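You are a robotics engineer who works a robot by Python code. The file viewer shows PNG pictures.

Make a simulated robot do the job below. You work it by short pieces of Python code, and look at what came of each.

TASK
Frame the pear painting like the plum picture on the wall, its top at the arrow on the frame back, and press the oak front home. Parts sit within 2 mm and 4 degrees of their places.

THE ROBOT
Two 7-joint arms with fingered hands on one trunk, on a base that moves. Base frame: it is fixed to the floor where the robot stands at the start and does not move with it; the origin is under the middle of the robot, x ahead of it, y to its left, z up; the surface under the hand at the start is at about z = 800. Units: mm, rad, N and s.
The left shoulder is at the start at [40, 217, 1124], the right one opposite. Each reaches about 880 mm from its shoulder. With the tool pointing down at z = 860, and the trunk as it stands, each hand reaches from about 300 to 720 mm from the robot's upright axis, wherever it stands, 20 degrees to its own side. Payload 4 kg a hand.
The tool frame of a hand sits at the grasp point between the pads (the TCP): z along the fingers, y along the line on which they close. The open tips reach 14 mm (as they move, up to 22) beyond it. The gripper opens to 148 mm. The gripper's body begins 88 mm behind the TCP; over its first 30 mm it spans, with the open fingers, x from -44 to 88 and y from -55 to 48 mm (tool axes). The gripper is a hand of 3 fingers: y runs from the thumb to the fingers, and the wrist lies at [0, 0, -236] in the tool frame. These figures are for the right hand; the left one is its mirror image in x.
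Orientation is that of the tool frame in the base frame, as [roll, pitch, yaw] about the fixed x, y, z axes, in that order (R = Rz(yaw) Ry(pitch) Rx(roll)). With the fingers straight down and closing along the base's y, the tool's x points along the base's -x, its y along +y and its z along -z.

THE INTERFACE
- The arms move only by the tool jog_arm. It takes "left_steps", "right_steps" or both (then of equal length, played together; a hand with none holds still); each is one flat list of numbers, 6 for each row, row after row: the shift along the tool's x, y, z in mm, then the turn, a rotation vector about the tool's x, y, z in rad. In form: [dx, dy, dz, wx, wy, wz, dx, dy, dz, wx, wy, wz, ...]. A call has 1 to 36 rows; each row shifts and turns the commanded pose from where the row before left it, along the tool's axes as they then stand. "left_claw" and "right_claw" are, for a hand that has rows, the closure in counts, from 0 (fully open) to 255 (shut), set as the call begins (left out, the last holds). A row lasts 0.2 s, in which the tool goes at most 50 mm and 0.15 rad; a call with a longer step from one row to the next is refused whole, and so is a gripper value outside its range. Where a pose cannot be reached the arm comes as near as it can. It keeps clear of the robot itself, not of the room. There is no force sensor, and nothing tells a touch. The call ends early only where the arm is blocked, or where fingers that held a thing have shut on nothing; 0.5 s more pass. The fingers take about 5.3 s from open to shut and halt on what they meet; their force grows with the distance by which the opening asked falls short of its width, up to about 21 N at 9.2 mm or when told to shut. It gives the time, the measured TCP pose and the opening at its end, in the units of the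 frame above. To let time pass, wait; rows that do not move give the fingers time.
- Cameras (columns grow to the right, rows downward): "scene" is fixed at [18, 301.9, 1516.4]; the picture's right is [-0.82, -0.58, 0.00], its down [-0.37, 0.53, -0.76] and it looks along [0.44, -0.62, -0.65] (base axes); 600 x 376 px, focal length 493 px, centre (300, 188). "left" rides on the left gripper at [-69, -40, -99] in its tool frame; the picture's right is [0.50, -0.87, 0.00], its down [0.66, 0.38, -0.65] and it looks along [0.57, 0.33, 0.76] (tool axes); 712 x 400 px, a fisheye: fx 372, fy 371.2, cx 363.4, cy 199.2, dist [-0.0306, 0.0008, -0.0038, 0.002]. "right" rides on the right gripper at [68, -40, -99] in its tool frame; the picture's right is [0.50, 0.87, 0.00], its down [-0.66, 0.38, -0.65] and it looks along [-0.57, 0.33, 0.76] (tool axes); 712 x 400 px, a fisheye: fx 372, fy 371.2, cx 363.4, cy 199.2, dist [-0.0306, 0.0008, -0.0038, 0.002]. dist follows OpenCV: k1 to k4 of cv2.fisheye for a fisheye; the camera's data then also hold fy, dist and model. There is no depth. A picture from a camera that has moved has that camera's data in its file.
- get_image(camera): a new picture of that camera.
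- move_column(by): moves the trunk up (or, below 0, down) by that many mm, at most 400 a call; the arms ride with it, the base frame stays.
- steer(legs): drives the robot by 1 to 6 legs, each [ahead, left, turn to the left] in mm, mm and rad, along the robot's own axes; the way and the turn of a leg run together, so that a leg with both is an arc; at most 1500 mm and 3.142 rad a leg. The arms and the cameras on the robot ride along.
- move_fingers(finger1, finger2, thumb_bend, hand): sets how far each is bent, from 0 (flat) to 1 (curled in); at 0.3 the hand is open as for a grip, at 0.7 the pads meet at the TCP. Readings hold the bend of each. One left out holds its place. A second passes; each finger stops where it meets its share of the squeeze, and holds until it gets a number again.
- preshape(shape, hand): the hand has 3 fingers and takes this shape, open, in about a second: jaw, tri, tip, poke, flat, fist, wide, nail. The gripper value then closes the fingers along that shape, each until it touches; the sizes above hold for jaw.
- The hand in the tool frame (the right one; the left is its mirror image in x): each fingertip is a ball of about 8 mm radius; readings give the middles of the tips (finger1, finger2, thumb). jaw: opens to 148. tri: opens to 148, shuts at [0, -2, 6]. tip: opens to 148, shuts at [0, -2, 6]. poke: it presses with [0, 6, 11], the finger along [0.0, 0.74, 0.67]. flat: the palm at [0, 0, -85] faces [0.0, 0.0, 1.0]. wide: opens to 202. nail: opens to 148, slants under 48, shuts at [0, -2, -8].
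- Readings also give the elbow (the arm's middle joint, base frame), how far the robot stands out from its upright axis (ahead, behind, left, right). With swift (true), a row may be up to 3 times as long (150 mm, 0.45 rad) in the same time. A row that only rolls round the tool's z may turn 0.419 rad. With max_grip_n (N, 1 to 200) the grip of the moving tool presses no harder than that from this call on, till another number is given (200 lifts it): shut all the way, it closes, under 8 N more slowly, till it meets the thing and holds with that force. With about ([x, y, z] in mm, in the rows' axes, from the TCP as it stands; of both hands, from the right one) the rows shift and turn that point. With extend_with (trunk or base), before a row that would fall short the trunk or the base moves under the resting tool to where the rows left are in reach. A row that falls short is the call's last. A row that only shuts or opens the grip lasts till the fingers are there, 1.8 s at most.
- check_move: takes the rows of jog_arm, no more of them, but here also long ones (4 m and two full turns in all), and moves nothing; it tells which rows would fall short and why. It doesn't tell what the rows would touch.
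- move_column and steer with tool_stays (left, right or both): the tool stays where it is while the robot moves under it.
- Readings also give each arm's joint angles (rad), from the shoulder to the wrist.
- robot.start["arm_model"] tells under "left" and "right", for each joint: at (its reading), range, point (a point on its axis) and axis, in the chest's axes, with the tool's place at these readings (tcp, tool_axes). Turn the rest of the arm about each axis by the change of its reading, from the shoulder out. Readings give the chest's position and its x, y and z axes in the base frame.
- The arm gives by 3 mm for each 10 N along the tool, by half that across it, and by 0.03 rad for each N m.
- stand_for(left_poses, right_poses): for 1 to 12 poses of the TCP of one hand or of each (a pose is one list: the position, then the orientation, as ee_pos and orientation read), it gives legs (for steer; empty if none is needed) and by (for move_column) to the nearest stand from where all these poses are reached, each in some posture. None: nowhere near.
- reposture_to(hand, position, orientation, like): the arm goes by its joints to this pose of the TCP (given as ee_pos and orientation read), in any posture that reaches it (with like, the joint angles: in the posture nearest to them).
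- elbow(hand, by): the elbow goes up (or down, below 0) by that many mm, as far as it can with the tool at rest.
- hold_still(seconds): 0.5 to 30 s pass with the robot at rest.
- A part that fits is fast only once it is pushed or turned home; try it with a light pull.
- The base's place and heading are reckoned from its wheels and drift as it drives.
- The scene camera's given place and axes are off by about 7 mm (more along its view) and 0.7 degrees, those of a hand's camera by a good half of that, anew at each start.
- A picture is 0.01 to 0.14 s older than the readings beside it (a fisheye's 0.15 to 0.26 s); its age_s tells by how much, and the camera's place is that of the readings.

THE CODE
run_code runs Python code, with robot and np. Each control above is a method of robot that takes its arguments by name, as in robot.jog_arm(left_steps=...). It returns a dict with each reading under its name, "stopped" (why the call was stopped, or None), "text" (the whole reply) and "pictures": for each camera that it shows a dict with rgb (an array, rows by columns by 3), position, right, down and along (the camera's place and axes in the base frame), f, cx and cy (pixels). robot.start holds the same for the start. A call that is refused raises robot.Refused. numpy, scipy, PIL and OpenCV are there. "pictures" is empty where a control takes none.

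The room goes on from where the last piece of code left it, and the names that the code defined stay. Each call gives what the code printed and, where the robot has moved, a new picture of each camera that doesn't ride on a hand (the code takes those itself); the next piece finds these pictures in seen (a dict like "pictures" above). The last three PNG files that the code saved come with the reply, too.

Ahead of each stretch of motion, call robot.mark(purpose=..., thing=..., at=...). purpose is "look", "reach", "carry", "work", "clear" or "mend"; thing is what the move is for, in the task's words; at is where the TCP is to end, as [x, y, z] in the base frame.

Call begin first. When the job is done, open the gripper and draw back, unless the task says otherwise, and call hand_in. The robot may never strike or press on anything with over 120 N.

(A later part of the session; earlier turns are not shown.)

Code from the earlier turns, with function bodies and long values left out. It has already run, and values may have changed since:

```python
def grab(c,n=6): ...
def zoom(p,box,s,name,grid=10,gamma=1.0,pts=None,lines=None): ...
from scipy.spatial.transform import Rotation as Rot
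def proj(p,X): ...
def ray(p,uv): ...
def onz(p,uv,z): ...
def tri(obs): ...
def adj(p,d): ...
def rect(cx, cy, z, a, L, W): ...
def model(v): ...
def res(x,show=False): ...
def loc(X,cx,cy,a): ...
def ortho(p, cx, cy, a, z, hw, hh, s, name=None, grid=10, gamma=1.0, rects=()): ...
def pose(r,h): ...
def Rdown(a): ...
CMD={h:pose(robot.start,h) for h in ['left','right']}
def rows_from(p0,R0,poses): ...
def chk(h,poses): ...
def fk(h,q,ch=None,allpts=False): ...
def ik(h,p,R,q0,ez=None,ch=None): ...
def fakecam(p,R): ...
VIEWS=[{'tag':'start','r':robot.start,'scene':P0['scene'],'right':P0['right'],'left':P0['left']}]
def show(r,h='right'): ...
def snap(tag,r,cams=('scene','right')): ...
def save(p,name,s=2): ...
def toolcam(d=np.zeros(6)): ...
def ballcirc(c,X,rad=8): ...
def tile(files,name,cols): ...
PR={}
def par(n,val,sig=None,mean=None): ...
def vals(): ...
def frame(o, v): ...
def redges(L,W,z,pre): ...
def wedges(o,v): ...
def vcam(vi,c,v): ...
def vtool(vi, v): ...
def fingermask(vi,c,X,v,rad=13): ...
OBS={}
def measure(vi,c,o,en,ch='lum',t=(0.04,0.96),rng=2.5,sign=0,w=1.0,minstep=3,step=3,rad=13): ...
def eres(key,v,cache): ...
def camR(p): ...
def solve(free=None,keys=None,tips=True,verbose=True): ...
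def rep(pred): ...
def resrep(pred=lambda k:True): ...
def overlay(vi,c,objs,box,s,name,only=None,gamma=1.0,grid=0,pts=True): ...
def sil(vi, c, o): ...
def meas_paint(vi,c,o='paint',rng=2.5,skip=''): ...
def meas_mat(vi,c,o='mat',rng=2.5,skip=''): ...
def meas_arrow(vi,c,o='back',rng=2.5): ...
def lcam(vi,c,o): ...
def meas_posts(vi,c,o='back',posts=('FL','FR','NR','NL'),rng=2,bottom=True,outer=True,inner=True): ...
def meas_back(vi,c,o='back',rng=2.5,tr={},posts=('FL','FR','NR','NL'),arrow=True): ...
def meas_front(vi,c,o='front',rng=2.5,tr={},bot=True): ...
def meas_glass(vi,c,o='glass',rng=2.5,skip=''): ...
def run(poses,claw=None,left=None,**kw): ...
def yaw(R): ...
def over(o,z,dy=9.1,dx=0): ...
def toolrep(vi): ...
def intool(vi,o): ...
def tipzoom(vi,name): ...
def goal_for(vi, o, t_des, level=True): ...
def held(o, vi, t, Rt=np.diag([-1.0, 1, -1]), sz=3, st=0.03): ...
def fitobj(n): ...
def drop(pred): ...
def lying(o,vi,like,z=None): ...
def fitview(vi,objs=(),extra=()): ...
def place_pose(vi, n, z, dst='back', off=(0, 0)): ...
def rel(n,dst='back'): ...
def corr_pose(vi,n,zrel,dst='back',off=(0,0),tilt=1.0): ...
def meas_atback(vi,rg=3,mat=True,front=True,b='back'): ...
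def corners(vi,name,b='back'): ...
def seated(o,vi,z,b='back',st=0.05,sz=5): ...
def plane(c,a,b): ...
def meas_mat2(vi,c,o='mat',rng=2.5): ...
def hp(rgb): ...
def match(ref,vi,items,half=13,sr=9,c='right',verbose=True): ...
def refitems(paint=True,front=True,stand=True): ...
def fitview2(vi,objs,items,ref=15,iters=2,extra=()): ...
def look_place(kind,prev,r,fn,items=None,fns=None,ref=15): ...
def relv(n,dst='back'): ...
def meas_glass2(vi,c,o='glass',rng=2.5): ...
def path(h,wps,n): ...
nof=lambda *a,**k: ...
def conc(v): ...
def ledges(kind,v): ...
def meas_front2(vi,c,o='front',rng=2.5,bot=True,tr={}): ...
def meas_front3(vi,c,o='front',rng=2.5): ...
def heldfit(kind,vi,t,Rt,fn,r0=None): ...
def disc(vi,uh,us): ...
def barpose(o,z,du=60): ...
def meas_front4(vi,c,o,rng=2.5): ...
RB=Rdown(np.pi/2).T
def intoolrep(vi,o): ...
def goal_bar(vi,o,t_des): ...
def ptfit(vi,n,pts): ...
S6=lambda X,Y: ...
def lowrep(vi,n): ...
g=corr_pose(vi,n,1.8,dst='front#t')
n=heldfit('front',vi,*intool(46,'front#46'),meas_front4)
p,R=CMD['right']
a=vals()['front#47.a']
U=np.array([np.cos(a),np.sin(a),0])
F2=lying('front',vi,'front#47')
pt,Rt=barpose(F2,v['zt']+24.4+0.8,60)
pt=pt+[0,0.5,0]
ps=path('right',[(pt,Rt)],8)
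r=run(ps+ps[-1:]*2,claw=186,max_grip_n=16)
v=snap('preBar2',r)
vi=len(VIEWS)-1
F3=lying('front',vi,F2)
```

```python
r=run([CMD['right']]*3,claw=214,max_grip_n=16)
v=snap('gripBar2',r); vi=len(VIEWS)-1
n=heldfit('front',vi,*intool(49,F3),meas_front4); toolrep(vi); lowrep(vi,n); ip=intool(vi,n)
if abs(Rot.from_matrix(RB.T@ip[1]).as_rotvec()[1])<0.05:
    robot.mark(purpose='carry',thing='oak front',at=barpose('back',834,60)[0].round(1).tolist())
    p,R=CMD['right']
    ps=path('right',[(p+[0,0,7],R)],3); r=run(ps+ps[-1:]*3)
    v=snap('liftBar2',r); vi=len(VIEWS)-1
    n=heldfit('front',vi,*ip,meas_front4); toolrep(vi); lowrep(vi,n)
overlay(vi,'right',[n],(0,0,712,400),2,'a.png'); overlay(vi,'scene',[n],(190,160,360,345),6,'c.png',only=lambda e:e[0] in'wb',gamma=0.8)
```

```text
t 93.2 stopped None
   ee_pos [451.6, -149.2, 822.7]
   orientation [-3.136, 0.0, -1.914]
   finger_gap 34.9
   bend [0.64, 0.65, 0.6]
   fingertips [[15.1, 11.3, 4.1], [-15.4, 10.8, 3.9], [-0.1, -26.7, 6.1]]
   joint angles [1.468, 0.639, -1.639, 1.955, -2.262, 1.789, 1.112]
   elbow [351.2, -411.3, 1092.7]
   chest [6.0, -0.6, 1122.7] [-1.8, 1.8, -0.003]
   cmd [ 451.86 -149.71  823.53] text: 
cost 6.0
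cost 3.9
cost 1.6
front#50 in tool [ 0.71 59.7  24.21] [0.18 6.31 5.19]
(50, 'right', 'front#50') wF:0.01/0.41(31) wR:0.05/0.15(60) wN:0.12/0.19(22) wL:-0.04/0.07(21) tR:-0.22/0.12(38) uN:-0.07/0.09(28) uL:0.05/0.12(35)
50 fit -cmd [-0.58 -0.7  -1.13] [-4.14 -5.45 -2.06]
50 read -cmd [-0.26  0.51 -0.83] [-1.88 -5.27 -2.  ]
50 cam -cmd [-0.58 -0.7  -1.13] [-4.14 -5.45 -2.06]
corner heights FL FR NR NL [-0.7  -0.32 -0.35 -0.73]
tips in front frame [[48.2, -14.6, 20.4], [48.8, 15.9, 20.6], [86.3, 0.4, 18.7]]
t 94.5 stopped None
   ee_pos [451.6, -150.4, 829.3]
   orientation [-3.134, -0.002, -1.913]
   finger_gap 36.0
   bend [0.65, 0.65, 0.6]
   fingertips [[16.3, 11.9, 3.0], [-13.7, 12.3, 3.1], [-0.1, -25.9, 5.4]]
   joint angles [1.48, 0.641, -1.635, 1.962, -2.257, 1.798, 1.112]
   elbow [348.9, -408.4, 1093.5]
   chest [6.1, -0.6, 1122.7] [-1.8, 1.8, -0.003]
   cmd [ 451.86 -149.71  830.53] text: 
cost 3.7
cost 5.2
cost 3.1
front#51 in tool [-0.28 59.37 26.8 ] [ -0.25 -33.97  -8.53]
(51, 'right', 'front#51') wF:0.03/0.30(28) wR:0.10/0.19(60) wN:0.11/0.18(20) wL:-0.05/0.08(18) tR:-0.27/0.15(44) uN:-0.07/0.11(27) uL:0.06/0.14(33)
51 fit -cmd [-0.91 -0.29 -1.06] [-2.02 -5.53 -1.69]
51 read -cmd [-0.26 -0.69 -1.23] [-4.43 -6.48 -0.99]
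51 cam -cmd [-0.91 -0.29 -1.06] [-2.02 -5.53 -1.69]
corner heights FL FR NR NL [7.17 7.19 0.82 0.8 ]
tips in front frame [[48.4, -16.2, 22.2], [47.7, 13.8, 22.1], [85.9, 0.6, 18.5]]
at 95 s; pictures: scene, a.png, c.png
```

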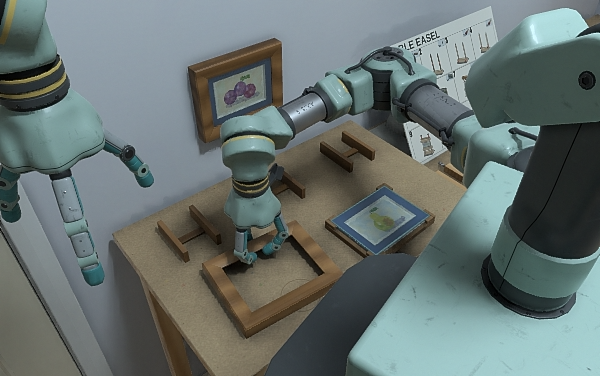

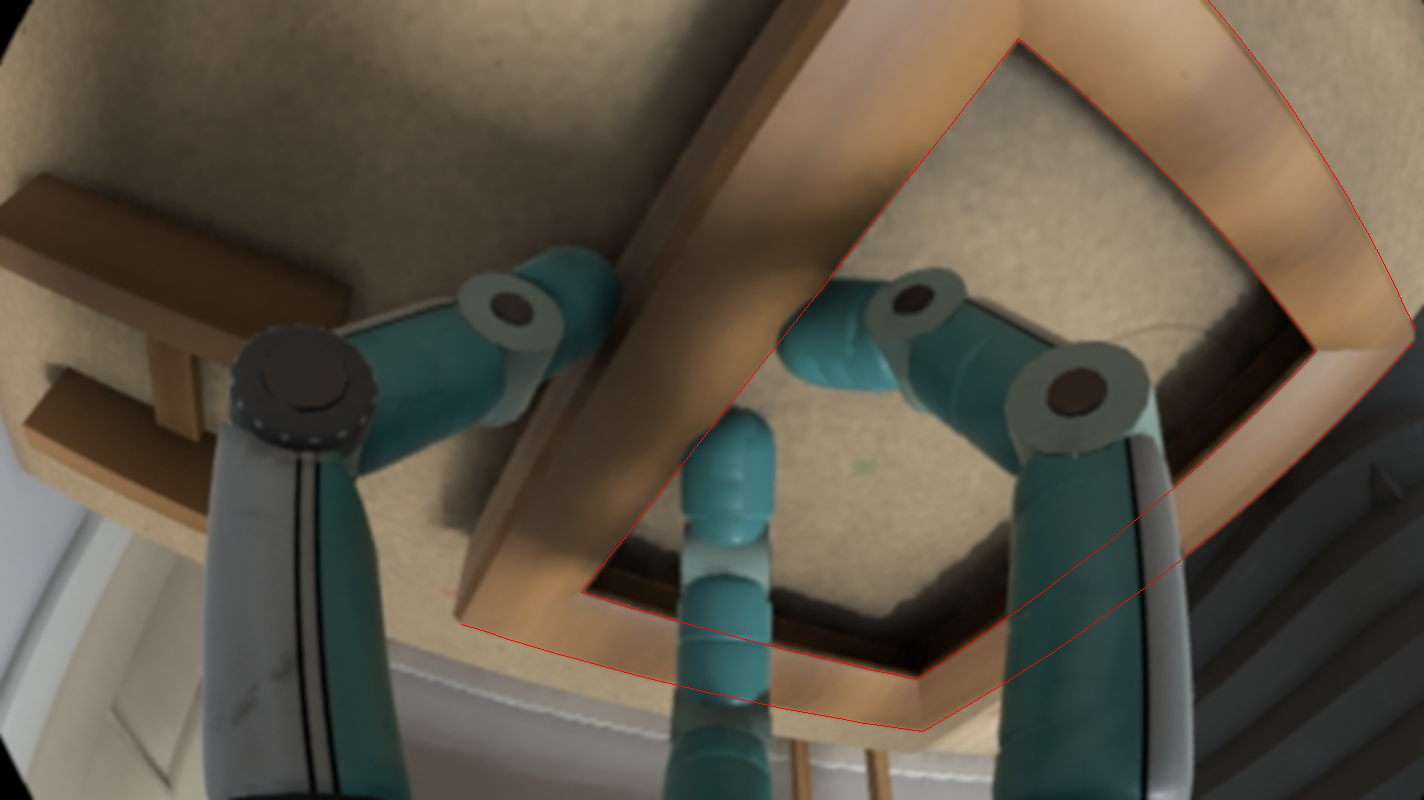

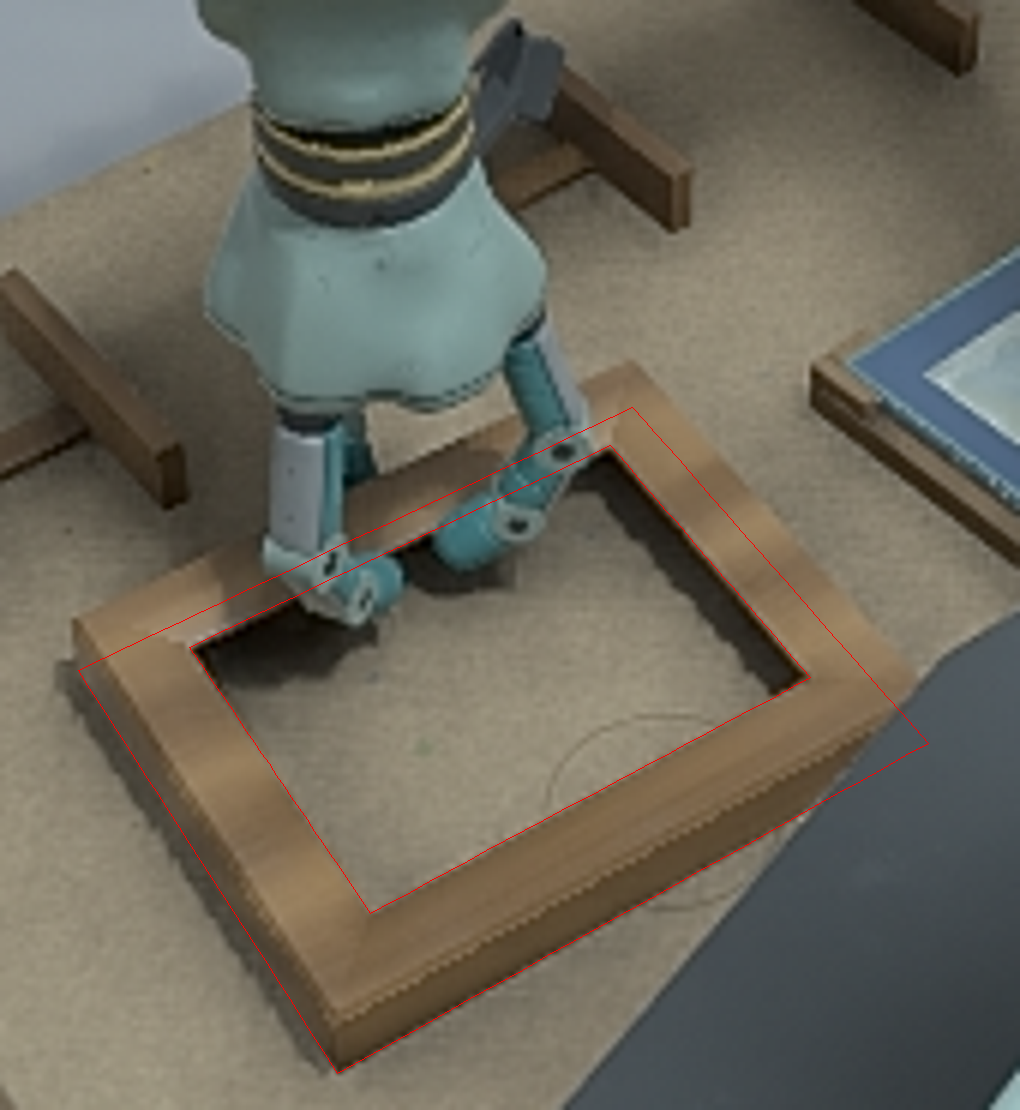

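```python
v=vals(); zt=v['zt']
TI=[((u,w),zt,15) for u,w in [(60,35),(130,40),(200,40),(250,40),(290,35),(235,70),(435,240),(440,270),(470,255),(520,60),(560,75),(470,215),(200,270)]]
for vi in(50,51):
    n=f'front#{vi}'
    for i in range(6): PR[f'v{vi}right.{i}'][2]*=2
    fitview2(vi,[n],TI,ref=49); lowrep(vi,n); meas_front4(vi,'scene',n); fitobj(n); resrep(lambda k:k[2]==n and k[1]=='scene'); lowrep(vi,n); toolrep(vi)
```

```text
cost 14.8
cost 15.3
(60, 35):0.95[-0.1,-0.1] (130, 40):0.96[-0.1,-0.1] (200, 40):0.95[-0.0,-0.0] (250, 40):0.95[-0.0,-0.1] (290, 35):0.90[-0.1,-0.0] (235, 70):0.91[0.0,-0.0] (435, 240):0.97[0.3,0.0] (440, 270):0.95[0.2,-0.1] (470, 255):0.96[0.2,0.1] (520, 60):0.87[-0.2,0.8] (560, 75):0.98[-0.3,1.3]
corner heights FL FR NR NL [ 0.18 -0.45 -0.58  0.04]
tips in front frame [[48.2, -14.6, 20.4], [48.9, 15.9, 20.6], [86.3, 0.4, 18.6]]
cost 5.2
(50, 'scene', 'front#50') wF:-0.29/0.54(6) wR:0.02/0.06(14) wN:-0.17/0.08(24) wL:-0.03/0.08(15)
corner heights FL FR NR NL [ 0.17 -0.26 -0.44 -0.  ]
tips in front frame [[48.1, -14.7, 20.3], [48.8, 15.8, 20.5], [86.2, 0.3, 18.6]]
50 fit -cmd [-0.35 -0.54 -0.77] [ 0.41 -7.73 -2.41]
50 read -cmd [-0.26  0.51 -0.83] [-1.88 -5.27 -2.  ]
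50 cam -cmd [-0.58 -0.7  -1.13] [-4.14 -5.45 -2.06]
cost 8.6
cost 7.7
(60, 35):0.89[-0.1,0.0] (130, 40):0.83[-0.0,-0.2] (200, 40):0.91[-0.0,-0.0] (250, 40):0.91[-0.0,-0.0] (290, 35):0.86[-0.1,0.1] (235, 70):0.78[0.2,-0.1] (435, 240):0.97[0.1,-0.1] (440, 270):0.87[0.1,0.1] (470, 255):0.94[0.1,-0.1] (520, 60):0.86[-0.3,0.3] (560, 75):0.97[-0.0,0.0]
corner heights FL FR NR NL [ 6.44  6.52  0.01 -0.07]
tips in front frame [[48.4, -16.2, 22.2], [47.7, 13.8, 22.1], [85.9, 0.6, 18.5]]
cost 10.9
(51, 'scene', 'front#51') wF:-0.35/0.98(8) wR:-0.11/0.07(14) wN:-0.10/0.08(24) wL:-0.10/0.08(15)
corner heights FL FR NR NL [ 6.4   6.56  0.08 -0.08]
tips in front frame [[48.4, -16.2, 22.1], [47.7, 13.8, 22.1], [85.9, 0.5, 18.5]]
51 fit -cmd [-0.85 -0.5  -1.78] [-2.53 -6.22 -2.55]
51 read -cmd [-0.26 -0.69 -1.23] [-4.43 -6.48 -0.99]
51 cam -cmd [-0.91 -0.29 -1.06] [-2.02 -5.53 -1.69]
at 95 s; pictures: none, as the robot has not moved
```

```python
p,R=CMD['right']; a=vals()['front#51.a']; Vv=np.array([-np.sin(a),np.cos(a),0])
ps=path('right',[(p+[0,0,-3.5],Rot.from_rotvec(Vv*0.055).as_matrix()@R)],3); r=run(ps+ps[-1:]*3)
def look_held(r,prev,items,ref):
    v=snap('held',r); vi=len(VIEWS)-1; ip=intool(int(prev.split('#')[1]),prev); vcam(vi,'right',vals())
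    for i in range(6): PR[f'v{vi}right.{i}'][2]*=2
    fitview2(vi,[],items,ref=ref)
    n=heldfit('front',vi,*ip,meas_front4); meas_front4(vi,'scene',n); OBS.pop((vi,'scene',n,'wF'),None); fitobj(n); resrep(lambda k:k[2]==n and k[1]=='scene'); lowrep(vi,n); toolrep(vi); return vi,n
vi,n=look_held(r,'front#51',TI,49)
overlay(vi,'right',[n],(0,0,712,400),2,'a.png'); overlay(vi,'scene',[n],(190,160,360,345),6,'c.png',only=lambda e:e[0] in'wb',gamma=0.8)
```

```text
t 95.8 stopped None
   ee_pos [450.3, -149.2, 825.9]
   orientation [3.087, 0.002, -1.913]
   finger_gap 36.0
   bend [0.65, 0.65, 0.6]
   fingertips [[14.7, 12.3, 2.8], [-13.7, 12.3, 3.1], [-0.1, -25.9, 5.4]]
   joint angles [1.466, 0.639, -1.623, 1.908, -2.197, 1.794, 1.054]
   elbow [348.6, -410.4, 1089.7]
   chest [6.1, -0.7, 1122.7] [-1.8, 1.8, -0.003]
   cmd [ 451.86 -149.71  827.03] text: 
cost 2.6
cost 2.4
(60, 35):0.94[-0.1,-0.0] (130, 40):0.93[-0.0,-0.0] (200, 40):0.94[0.0,-0.0] (250, 40):0.92[-0.1,-0.1] (290, 35):0.84[-0.2,0.0] (235, 70):0.88[0.2,-0.1] (435, 240):0.98[0.1,-0.0] (440, 270):0.94[0.1,0.1] (470, 255):0.94[0.1,-0.1] (520, 60):0.83[-0.1,0.2] (560, 75):0.97[-0.0,0.1]
cost 17.0
cost 7.7
cost 1.5
front#52 in tool [ 0.09 59.25 27.15] [ -4.39 -40.37  -4.28]
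(52, 'right', 'front#52') wF:-0.02/0.30(26) wR:0.06/0.16(60) wN:0.10/0.07(20) wL:-0.03/0.08(18) tR:-0.20/0.11(43) uN:-0.07/0.12(27) uL:0.03/0.15(32)
cost 2.2
(52, 'scene', 'front#52') wR:-0.12/0.08(14) wN:-0.08/0.08(24) wL:-0.04/0.06(15)
corner heights FL FR NR NL [1.63 2.68 4.88 3.82]
tips in front frame [[47.9, -14.5, 22.4], [47.8, 13.9, 22.2], [85.9, 0.5, 18.3]]
52 fit -cmd [-0.53 -0.42 -1.55] [-1.59 -0.44 -1.85]
52 read -cmd [-1.56  0.51 -1.13] [ 1.21 -0.86 -0.98]
52 cam -cmd [-0.86  0.28 -0.97] [-0.79 -1.73 -0.12]
at 96 s; pictures: scene, a.png, c.png
```

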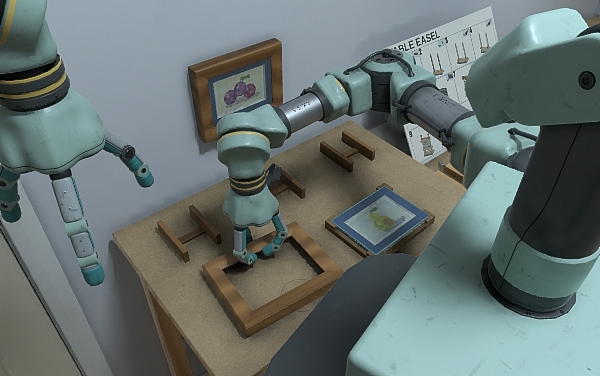

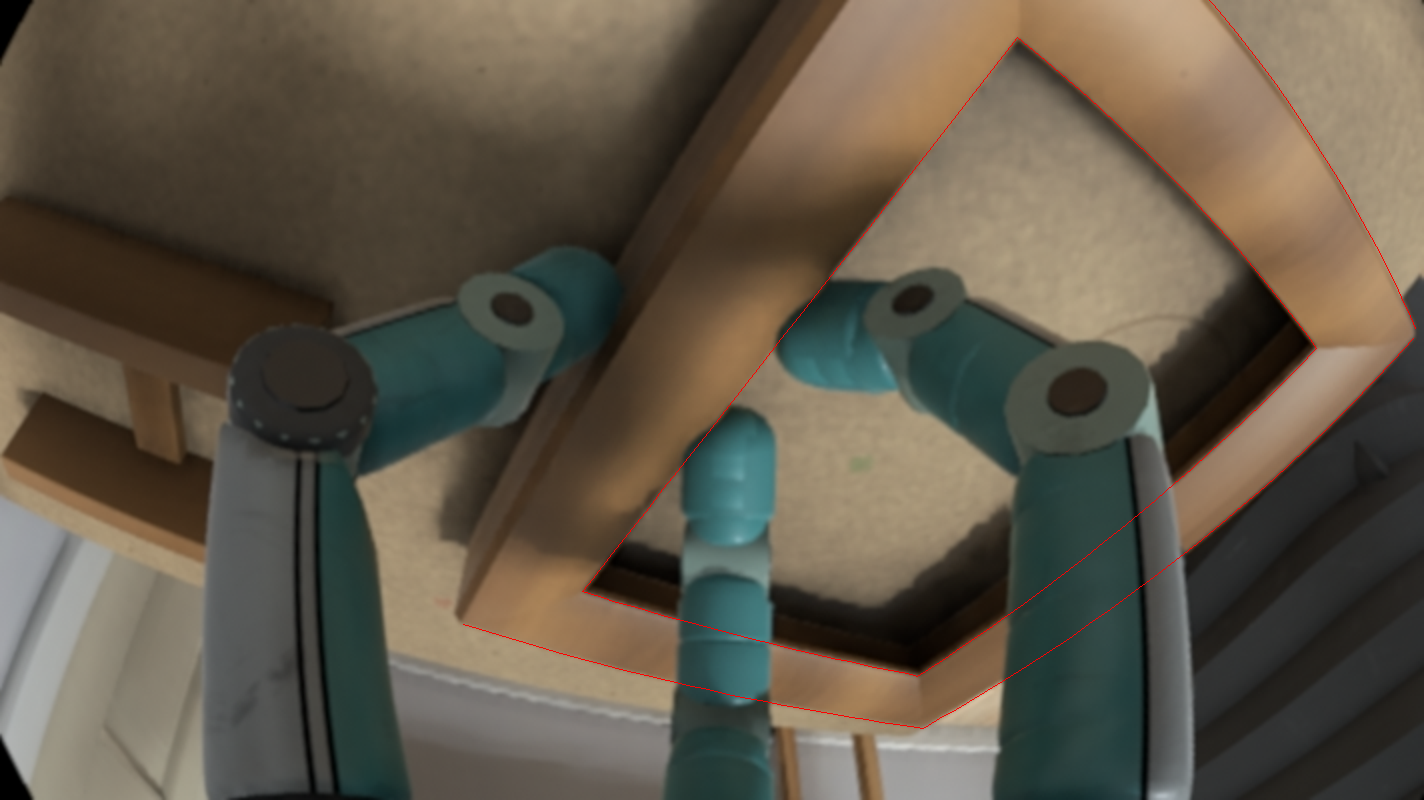

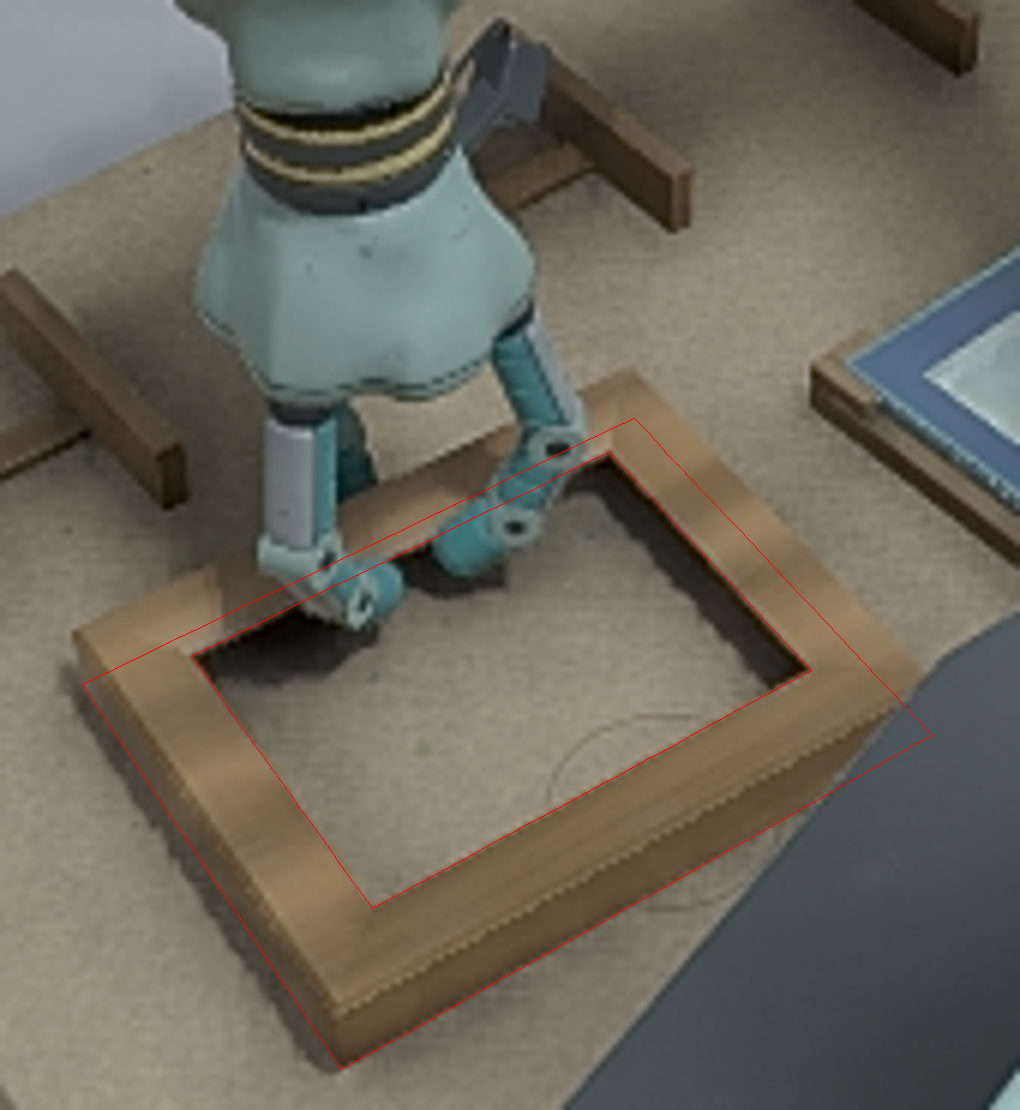

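```python
r=robot.hold_still(seconds=1.2); show(r)
vi,n=look_held(r,'front#52',TI,49)
```

```text
t 97.0 stopped None
   ee_pos [450.4, -149.3, 825.9]
   orientation [3.087, 0.002, -1.915]
   finger_gap 35.7
   bend [0.65, 0.65, 0.6]
   fingertips [[14.7, 12.3, 2.8], [-13.7, 12.3, 3.1], [-0.1, -25.9, 5.4]]
   joint angles [1.466, 0.639, -1.623, 1.908, -2.197, 1.794, 1.056]
   elbow [348.6, -410.4, 1089.7]
   chest [6.1, -0.6, 1122.7] [-1.8, 1.8, -0.003]
cost 6.7
cost 10.9
(60, 35):0.94[0.0,-0.0] (130, 40):0.93[-0.0,-0.1] (200, 40):0.94[-0.0,0.0] (250, 40):0.92[-0.0,-0.0] (290, 35):0.85[-0.1,0.1] (235, 70):0.86[0.3,0.0] (435, 240):0.98[0.0,0.0] (440, 270):0.94[0.0,0.0] (470, 255):0.92[-0.0,0.0] (520, 60):0.84[0.1,0.7] (560, 75):0.97[-1.2,-0.3]
cost 21.4
cost 6.0
cost 2.0
front#53 in tool [ 0.31 59.1  27.25] [ -6.28 -41.23  -1.67]
(53, 'right', 'front#53') wF:-0.01/0.35(25) wR:0.09/0.16(60) wN:0.07/0.38(21) wL:0.02/0.09(18) tR:-0.18/0.11(43) uN:-0.11/0.14(27) uL:0.00/0.11(33)
cost 3.1
(53, 'scene', 'front#53') wR:-0.20/0.13(14) wN:-0.11/0.10(24) wL:-0.01/0.08(15)
corner heights FL FR NR NL [1.71 2.71 4.65 3.65]
tips in front frame [[47.7, -14.5, 22.4], [47.7, 13.9, 22.3], [85.8, 0.4, 18.3]]
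53 fit -cmd [-0.54 -0.56 -1.49] [ 0.41 -1.77 -2.17]
53 read -cmd [-1.46  0.41 -1.13] [ 1.21 -0.86 -2.98]
53 cam -cmd [-0.81  0.15 -0.89] [-1.06 -1.97 -0.49]
at 97 s; pictures: scene
```

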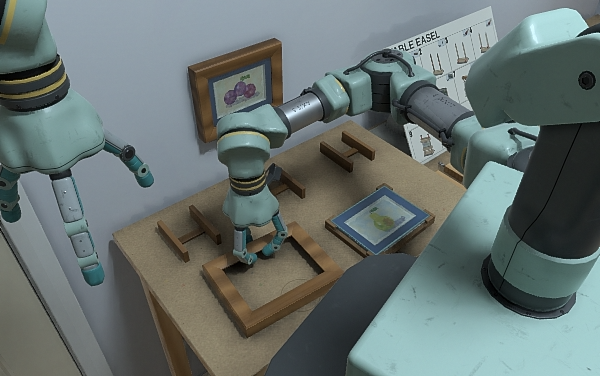

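```python
import inspect
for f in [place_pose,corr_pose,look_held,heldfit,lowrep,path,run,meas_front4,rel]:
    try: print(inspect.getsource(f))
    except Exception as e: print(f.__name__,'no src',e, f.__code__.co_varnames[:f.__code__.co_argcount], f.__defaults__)
print(CMD['right'], len(VIEWS))
print(vals())
```

```text
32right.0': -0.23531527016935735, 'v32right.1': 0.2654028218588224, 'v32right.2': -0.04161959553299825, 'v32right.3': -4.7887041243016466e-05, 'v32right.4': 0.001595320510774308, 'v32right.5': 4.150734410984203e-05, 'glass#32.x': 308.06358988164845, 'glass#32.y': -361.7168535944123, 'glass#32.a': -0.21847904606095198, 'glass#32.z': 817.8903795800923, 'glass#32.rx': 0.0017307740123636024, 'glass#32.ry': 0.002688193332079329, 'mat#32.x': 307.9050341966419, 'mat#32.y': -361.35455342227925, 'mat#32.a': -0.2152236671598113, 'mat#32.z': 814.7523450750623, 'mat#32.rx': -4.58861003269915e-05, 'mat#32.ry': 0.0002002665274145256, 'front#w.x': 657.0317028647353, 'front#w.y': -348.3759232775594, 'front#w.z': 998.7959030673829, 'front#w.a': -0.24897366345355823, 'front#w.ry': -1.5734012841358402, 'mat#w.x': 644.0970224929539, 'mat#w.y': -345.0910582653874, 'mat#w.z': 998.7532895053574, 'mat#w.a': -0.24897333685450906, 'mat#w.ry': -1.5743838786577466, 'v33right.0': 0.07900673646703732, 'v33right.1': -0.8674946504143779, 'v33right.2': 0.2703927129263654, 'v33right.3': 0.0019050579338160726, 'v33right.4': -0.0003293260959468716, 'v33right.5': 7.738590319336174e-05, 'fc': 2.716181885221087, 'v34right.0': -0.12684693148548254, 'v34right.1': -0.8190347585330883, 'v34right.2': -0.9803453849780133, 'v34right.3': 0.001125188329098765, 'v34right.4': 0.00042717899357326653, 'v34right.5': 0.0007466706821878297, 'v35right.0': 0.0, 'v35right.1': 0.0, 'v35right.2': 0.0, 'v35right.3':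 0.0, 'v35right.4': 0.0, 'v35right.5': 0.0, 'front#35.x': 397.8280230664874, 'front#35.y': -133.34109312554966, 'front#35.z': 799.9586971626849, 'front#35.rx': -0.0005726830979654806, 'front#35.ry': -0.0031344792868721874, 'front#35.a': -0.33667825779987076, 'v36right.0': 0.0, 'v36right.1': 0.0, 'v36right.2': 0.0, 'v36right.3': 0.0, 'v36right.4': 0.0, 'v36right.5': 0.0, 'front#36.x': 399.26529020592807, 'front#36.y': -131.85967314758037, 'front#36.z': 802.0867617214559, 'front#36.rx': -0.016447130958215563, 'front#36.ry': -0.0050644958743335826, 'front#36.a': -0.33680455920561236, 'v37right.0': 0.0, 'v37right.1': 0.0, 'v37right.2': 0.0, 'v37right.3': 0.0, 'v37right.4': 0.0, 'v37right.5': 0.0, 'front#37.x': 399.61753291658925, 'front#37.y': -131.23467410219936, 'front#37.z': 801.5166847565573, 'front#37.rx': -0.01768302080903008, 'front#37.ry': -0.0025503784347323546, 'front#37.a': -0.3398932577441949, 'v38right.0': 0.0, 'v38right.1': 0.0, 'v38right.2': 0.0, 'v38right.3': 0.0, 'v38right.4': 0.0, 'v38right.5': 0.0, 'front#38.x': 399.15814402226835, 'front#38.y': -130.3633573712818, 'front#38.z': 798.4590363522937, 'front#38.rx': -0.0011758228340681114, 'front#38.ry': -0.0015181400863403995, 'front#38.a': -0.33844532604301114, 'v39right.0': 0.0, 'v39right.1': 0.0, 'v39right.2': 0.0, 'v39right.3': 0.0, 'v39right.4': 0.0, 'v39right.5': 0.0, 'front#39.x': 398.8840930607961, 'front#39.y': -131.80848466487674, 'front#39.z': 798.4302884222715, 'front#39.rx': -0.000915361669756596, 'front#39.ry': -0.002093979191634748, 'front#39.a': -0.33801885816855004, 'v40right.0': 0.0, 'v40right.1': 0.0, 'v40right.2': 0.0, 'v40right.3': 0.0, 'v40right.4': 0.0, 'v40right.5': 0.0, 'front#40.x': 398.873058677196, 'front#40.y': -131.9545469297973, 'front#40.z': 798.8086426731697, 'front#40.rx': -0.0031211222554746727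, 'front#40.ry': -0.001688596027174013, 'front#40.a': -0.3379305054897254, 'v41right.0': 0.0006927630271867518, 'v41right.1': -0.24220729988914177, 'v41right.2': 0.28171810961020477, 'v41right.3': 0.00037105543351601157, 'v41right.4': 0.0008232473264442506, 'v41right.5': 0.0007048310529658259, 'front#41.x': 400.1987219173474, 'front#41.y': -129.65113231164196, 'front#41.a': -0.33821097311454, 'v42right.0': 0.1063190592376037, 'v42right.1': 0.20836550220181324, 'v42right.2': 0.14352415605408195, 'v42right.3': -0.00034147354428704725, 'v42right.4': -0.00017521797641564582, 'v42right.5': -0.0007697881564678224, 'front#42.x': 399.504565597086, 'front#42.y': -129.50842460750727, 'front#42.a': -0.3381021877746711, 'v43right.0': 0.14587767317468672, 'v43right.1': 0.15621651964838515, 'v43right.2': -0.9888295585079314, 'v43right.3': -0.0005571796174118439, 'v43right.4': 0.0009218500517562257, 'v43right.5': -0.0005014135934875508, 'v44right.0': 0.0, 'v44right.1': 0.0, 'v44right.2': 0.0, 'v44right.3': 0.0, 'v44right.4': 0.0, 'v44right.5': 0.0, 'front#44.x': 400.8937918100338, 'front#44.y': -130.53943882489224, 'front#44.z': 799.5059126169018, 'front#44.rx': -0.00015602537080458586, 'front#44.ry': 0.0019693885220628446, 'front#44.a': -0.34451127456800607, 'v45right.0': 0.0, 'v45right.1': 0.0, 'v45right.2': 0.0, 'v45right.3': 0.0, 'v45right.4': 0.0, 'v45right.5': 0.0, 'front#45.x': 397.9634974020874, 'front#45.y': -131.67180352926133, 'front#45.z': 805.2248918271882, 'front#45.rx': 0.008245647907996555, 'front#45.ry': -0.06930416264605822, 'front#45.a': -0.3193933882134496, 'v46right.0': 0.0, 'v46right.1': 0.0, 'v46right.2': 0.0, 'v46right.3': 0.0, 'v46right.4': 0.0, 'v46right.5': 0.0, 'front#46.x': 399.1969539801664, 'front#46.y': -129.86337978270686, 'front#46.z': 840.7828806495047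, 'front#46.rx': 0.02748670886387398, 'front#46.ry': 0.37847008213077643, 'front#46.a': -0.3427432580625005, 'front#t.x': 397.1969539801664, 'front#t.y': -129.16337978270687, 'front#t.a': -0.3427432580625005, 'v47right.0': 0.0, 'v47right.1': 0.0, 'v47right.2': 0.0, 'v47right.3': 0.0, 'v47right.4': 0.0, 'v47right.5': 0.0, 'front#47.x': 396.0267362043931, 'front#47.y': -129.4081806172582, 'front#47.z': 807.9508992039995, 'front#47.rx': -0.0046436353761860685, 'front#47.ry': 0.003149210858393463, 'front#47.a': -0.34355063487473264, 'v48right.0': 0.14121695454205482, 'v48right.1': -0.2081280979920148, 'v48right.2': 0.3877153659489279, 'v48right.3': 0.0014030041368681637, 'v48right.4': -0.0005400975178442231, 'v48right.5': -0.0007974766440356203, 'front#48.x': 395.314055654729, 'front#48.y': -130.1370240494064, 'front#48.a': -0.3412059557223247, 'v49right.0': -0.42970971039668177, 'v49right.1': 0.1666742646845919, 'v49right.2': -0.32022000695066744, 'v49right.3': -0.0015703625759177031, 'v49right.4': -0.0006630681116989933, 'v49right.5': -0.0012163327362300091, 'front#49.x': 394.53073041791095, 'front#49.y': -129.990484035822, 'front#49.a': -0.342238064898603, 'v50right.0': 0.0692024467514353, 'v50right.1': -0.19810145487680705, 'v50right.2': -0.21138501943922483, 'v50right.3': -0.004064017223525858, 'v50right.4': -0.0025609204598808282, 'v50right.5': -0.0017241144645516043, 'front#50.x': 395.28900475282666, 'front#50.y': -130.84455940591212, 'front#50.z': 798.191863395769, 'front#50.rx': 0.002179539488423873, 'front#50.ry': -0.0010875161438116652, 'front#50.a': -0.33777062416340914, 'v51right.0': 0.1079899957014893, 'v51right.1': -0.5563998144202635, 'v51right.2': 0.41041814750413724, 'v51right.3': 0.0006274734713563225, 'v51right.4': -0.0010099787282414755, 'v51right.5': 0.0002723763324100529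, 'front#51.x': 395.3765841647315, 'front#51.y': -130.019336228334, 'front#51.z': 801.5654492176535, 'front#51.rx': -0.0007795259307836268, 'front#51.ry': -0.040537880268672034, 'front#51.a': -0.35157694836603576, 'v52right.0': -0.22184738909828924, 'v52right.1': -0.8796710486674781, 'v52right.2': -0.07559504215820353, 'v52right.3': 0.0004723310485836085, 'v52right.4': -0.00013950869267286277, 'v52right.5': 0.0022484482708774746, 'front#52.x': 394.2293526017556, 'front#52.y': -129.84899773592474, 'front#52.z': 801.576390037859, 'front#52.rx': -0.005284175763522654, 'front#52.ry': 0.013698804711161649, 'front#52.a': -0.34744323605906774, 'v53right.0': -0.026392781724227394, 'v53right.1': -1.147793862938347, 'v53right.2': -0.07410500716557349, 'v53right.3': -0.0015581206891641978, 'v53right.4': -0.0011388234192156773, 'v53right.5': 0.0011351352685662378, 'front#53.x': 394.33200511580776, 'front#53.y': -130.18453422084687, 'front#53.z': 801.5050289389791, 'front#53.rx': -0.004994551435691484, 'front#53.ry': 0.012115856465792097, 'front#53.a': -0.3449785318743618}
at 97 s; pictures: none, as the robot has not moved
```

```python
import inspect
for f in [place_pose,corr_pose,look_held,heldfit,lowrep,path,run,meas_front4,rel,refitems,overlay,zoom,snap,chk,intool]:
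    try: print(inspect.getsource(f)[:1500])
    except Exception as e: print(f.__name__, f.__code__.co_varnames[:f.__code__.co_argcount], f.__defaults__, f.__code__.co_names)
print(CMD['right'], len(VIEWS))
V=vals()
print({k:round(v,4) for k,v in V.items() if k.startswith('back') or '.' not in k})
```

```text
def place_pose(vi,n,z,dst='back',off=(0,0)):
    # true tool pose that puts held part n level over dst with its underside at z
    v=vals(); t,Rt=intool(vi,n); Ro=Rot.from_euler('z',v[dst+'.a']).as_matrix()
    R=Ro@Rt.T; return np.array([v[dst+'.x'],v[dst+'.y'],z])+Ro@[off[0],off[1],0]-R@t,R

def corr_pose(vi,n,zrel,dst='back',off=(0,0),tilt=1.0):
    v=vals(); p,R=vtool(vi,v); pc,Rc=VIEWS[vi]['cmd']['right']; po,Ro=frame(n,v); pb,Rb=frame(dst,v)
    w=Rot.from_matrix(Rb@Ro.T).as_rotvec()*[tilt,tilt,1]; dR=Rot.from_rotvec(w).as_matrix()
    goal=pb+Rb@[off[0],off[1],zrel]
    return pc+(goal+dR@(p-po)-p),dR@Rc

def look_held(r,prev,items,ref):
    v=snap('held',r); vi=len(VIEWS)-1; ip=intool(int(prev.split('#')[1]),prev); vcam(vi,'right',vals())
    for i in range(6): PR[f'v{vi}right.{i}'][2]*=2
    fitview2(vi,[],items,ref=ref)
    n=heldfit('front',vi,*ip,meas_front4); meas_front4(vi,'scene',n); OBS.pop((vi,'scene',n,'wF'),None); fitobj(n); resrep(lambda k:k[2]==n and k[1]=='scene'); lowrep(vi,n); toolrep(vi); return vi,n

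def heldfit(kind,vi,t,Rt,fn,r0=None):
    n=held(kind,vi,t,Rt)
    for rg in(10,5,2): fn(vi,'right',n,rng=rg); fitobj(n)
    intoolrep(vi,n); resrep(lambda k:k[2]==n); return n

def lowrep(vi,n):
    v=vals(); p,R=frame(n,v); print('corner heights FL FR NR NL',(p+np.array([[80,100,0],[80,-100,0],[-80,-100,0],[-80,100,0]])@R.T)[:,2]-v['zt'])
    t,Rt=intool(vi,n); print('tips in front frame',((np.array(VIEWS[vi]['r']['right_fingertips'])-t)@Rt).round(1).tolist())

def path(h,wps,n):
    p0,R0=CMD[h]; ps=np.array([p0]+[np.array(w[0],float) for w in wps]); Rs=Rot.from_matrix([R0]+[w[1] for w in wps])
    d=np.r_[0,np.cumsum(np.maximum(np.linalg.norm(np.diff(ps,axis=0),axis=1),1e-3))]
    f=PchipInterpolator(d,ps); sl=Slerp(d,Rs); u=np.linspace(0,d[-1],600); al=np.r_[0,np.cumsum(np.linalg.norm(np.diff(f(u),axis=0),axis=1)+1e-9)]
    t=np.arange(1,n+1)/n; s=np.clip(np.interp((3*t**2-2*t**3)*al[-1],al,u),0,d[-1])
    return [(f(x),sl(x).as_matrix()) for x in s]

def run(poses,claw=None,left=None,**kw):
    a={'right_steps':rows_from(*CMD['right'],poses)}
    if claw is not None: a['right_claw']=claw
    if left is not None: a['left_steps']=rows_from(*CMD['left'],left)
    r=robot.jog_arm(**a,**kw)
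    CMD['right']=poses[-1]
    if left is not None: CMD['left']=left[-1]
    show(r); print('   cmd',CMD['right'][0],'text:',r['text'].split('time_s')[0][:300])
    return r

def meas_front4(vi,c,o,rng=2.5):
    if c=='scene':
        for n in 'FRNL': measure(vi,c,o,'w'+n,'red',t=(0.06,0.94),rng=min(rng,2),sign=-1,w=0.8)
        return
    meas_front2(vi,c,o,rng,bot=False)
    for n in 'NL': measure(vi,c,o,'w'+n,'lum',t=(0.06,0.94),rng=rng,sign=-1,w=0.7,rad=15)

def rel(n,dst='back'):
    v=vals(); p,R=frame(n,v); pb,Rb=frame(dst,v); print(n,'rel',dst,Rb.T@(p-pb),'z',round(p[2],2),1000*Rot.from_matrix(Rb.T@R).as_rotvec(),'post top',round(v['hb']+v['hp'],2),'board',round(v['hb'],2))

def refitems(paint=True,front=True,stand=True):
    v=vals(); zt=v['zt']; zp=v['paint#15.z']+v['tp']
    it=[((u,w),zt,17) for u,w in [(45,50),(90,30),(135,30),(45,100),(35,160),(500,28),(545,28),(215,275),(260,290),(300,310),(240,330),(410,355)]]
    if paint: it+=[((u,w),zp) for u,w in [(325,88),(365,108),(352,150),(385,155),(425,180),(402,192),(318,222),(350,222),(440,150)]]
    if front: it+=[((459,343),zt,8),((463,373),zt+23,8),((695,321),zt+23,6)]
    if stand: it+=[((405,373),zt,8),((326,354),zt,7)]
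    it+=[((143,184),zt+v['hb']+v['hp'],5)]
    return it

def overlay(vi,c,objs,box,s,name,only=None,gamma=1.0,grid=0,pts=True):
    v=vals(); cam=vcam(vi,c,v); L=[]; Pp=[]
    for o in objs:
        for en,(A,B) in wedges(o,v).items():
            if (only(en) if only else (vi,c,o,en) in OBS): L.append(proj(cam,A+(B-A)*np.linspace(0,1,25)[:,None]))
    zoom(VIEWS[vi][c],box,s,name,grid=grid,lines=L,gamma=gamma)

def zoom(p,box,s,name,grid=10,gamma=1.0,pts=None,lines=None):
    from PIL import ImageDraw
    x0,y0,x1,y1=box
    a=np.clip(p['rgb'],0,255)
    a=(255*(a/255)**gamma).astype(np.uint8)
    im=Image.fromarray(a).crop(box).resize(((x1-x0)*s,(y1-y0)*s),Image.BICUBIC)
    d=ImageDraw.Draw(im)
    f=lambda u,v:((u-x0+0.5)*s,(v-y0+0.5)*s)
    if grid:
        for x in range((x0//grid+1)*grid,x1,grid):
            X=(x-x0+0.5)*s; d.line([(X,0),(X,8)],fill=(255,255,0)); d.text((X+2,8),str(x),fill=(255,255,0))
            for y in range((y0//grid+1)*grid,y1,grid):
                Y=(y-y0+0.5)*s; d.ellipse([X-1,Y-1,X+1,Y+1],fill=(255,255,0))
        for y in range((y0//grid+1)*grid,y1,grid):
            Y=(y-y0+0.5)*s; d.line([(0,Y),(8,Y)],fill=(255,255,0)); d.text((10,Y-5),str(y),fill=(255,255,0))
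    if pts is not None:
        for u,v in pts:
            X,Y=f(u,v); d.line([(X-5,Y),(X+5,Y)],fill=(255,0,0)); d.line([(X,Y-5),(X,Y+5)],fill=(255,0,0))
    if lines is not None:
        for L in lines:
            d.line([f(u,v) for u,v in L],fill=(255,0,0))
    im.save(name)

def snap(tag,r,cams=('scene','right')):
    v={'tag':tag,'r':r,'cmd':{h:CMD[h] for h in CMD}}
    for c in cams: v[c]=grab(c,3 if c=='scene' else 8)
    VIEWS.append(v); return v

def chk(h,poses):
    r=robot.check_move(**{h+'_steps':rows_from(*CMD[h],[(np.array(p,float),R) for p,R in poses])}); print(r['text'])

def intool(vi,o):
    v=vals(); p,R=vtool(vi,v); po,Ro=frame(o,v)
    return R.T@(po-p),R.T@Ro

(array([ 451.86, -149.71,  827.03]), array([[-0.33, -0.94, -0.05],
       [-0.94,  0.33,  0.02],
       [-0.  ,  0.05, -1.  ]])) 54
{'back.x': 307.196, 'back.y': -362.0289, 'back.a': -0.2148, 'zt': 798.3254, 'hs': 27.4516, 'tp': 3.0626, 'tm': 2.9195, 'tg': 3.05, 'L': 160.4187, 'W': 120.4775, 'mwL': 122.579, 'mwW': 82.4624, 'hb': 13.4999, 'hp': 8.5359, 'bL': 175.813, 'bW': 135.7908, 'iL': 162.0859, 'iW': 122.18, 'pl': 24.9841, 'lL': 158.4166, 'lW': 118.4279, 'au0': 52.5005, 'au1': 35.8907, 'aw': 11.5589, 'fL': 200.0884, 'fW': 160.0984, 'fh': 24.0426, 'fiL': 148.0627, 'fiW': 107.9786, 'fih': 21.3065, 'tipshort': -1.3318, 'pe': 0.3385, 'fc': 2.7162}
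at 97 s; pictures: none, as the robot has not moved
```

```python
V=vals(); zt=V['zt']
p_true,R_true=vtool(53,V); pc,Rc=CMD['right']
print('true-cmd',p_true-pc, 1000*Rot.from_matrix(R_true@Rc.T).as_rotvec())
ph,Rh=corr_pose(53,'front#53',30.0)
print(ph,yaw(Rh),Rh)
p1=pc+[0,0,38]
wps=[(pc+[0,0,25],Rc),(pc+[-8,-22,42],Rc),(ph+[8,22,15],Rh),(ph,Rh)]
ps=path('right',wps,22)
d=np.diff(np.array([pc]+[p for p,_ in ps]),axis=0); print(np.linalg.norm(d,axis=1).round(1))
chk('right',ps)
save(VIEWS[53]['scene'],'s.png'); save(VIEWS[53]['right'],'r.png')
print([k for k in V if k.startswith('stand')][:20])
```

```text
true-cmd [-0.54 -0.56 -1.49] [ 0.41 -1.77 -2.17]
[ 366.53 -374.05  854.58] 1.3597099558799075 [[-0.21 -0.98 -0.04]
 [-0.98  0.21  0.01]
 [-0.01  0.04 -1.  ]]
[ 1.7  4.8  7.6 10.1 11.8 14.1 15.7 17.  17.9 18.5 18.8 18.8 18.5 17.9 17.  15.7 14.2 12.2 10.1  7.6  4.8  1.7]
every row is in reach
right fingertips at the last pose, as now bent (base frame): [[351.0, -386.0, 851.0], [357.0, -358.0, 852.0], [392.0, -380.0, 848.0]]
[]
at 97 s; pictures: scene, s.png, r.png
```

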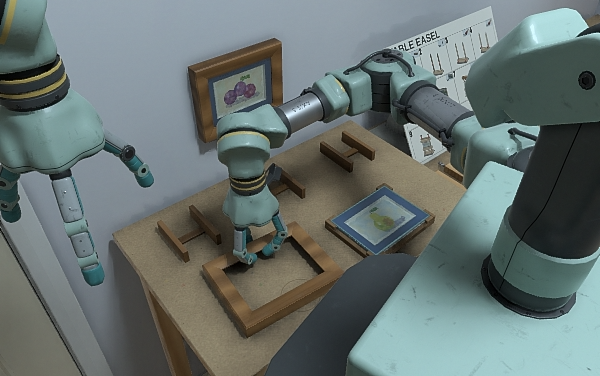

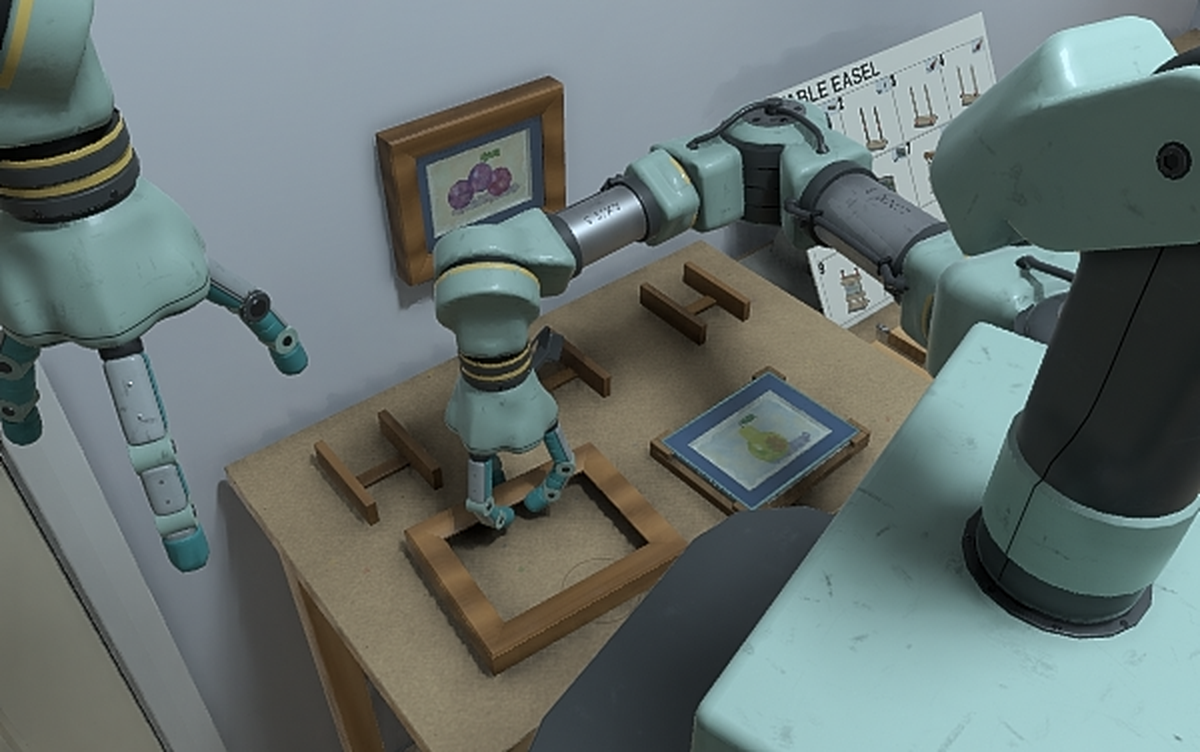

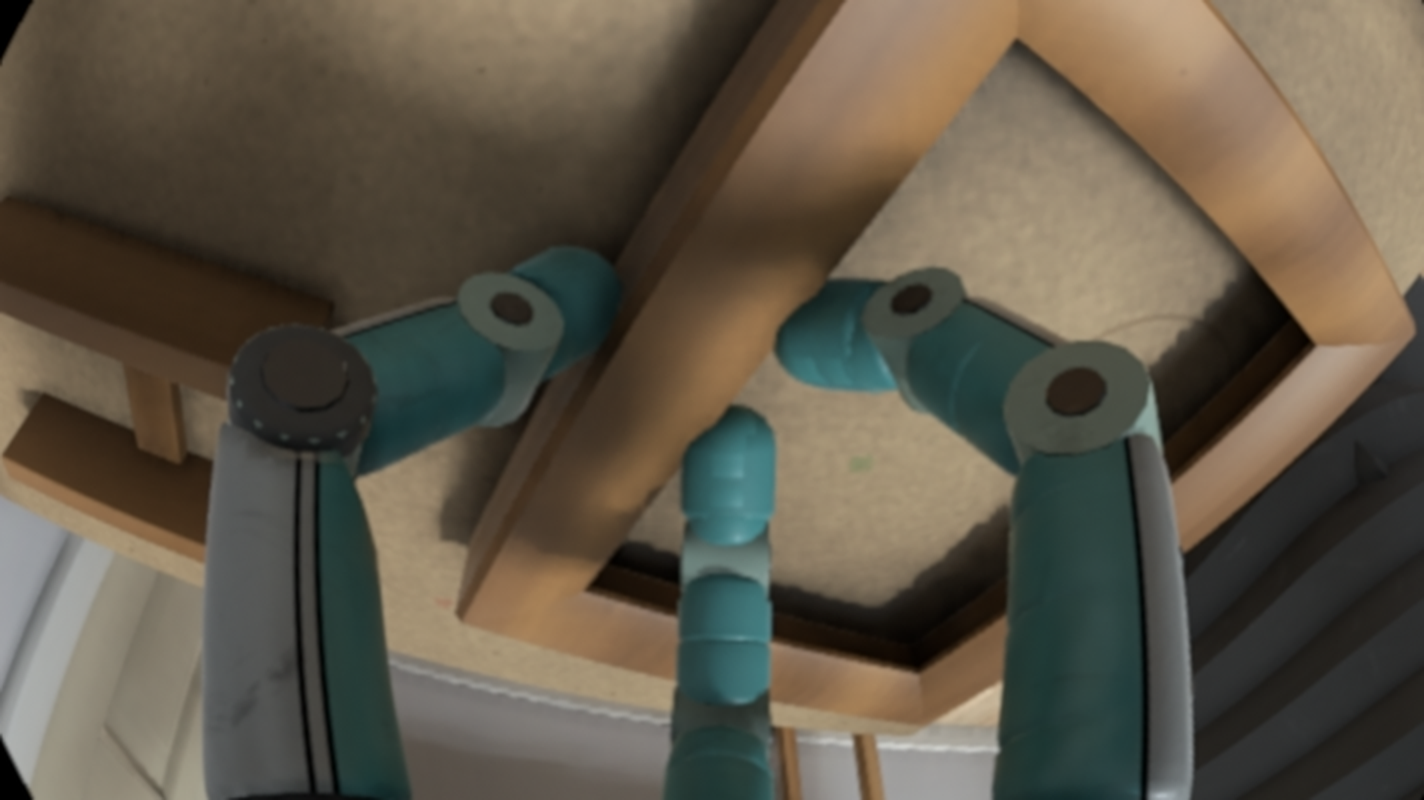

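```python
ph,Rh=corr_pose(53,'front#53',33.0)
wps=[(pc+[0,0,25],Rc),(pc+[-8,-22,43],Rc),(ph+[8,22,12],Rh),(ph,Rh)]
ps=path('right',wps,24)
robot.mark(purpose='carry',thing='oak front',at=[float(x) for x in corr_pose(53,'front#53',12.0)[0]])
r=run(ps+ps[-1:]*2)
v=snap('hover',r); vi=len(VIEWS)-1; print(vi)
save(v['right'],'r.png'); zoom(v['scene'],(300,140,460,280),7,'s.png',grid=0)
```

```text
t 102.9 stopped None
   ee_pos [367.1, -375.7, 857.2]
   orientation [3.097, -0.002, -1.784]
   finger_gap 35.4
   bend [0.64, 0.65, 0.6]
   fingertips [[16.2, 12.5, 2.6], [-13.9, 11.8, 4.3], [-0.8, -25.8, 6.2]]
   joint angles [1.581, 1.306, -1.689, 2.138, -2.157, 1.812, 0.478]
   elbow [163.8, -561.7, 1122.5]
   chest [4.2, -1.9, 1121.9] [-1.8, 1.8, -0.003]
   cmd [ 366.53 -374.05  857.58] text: 
54
at 103 s; pictures: scene, r.png, s.png
```

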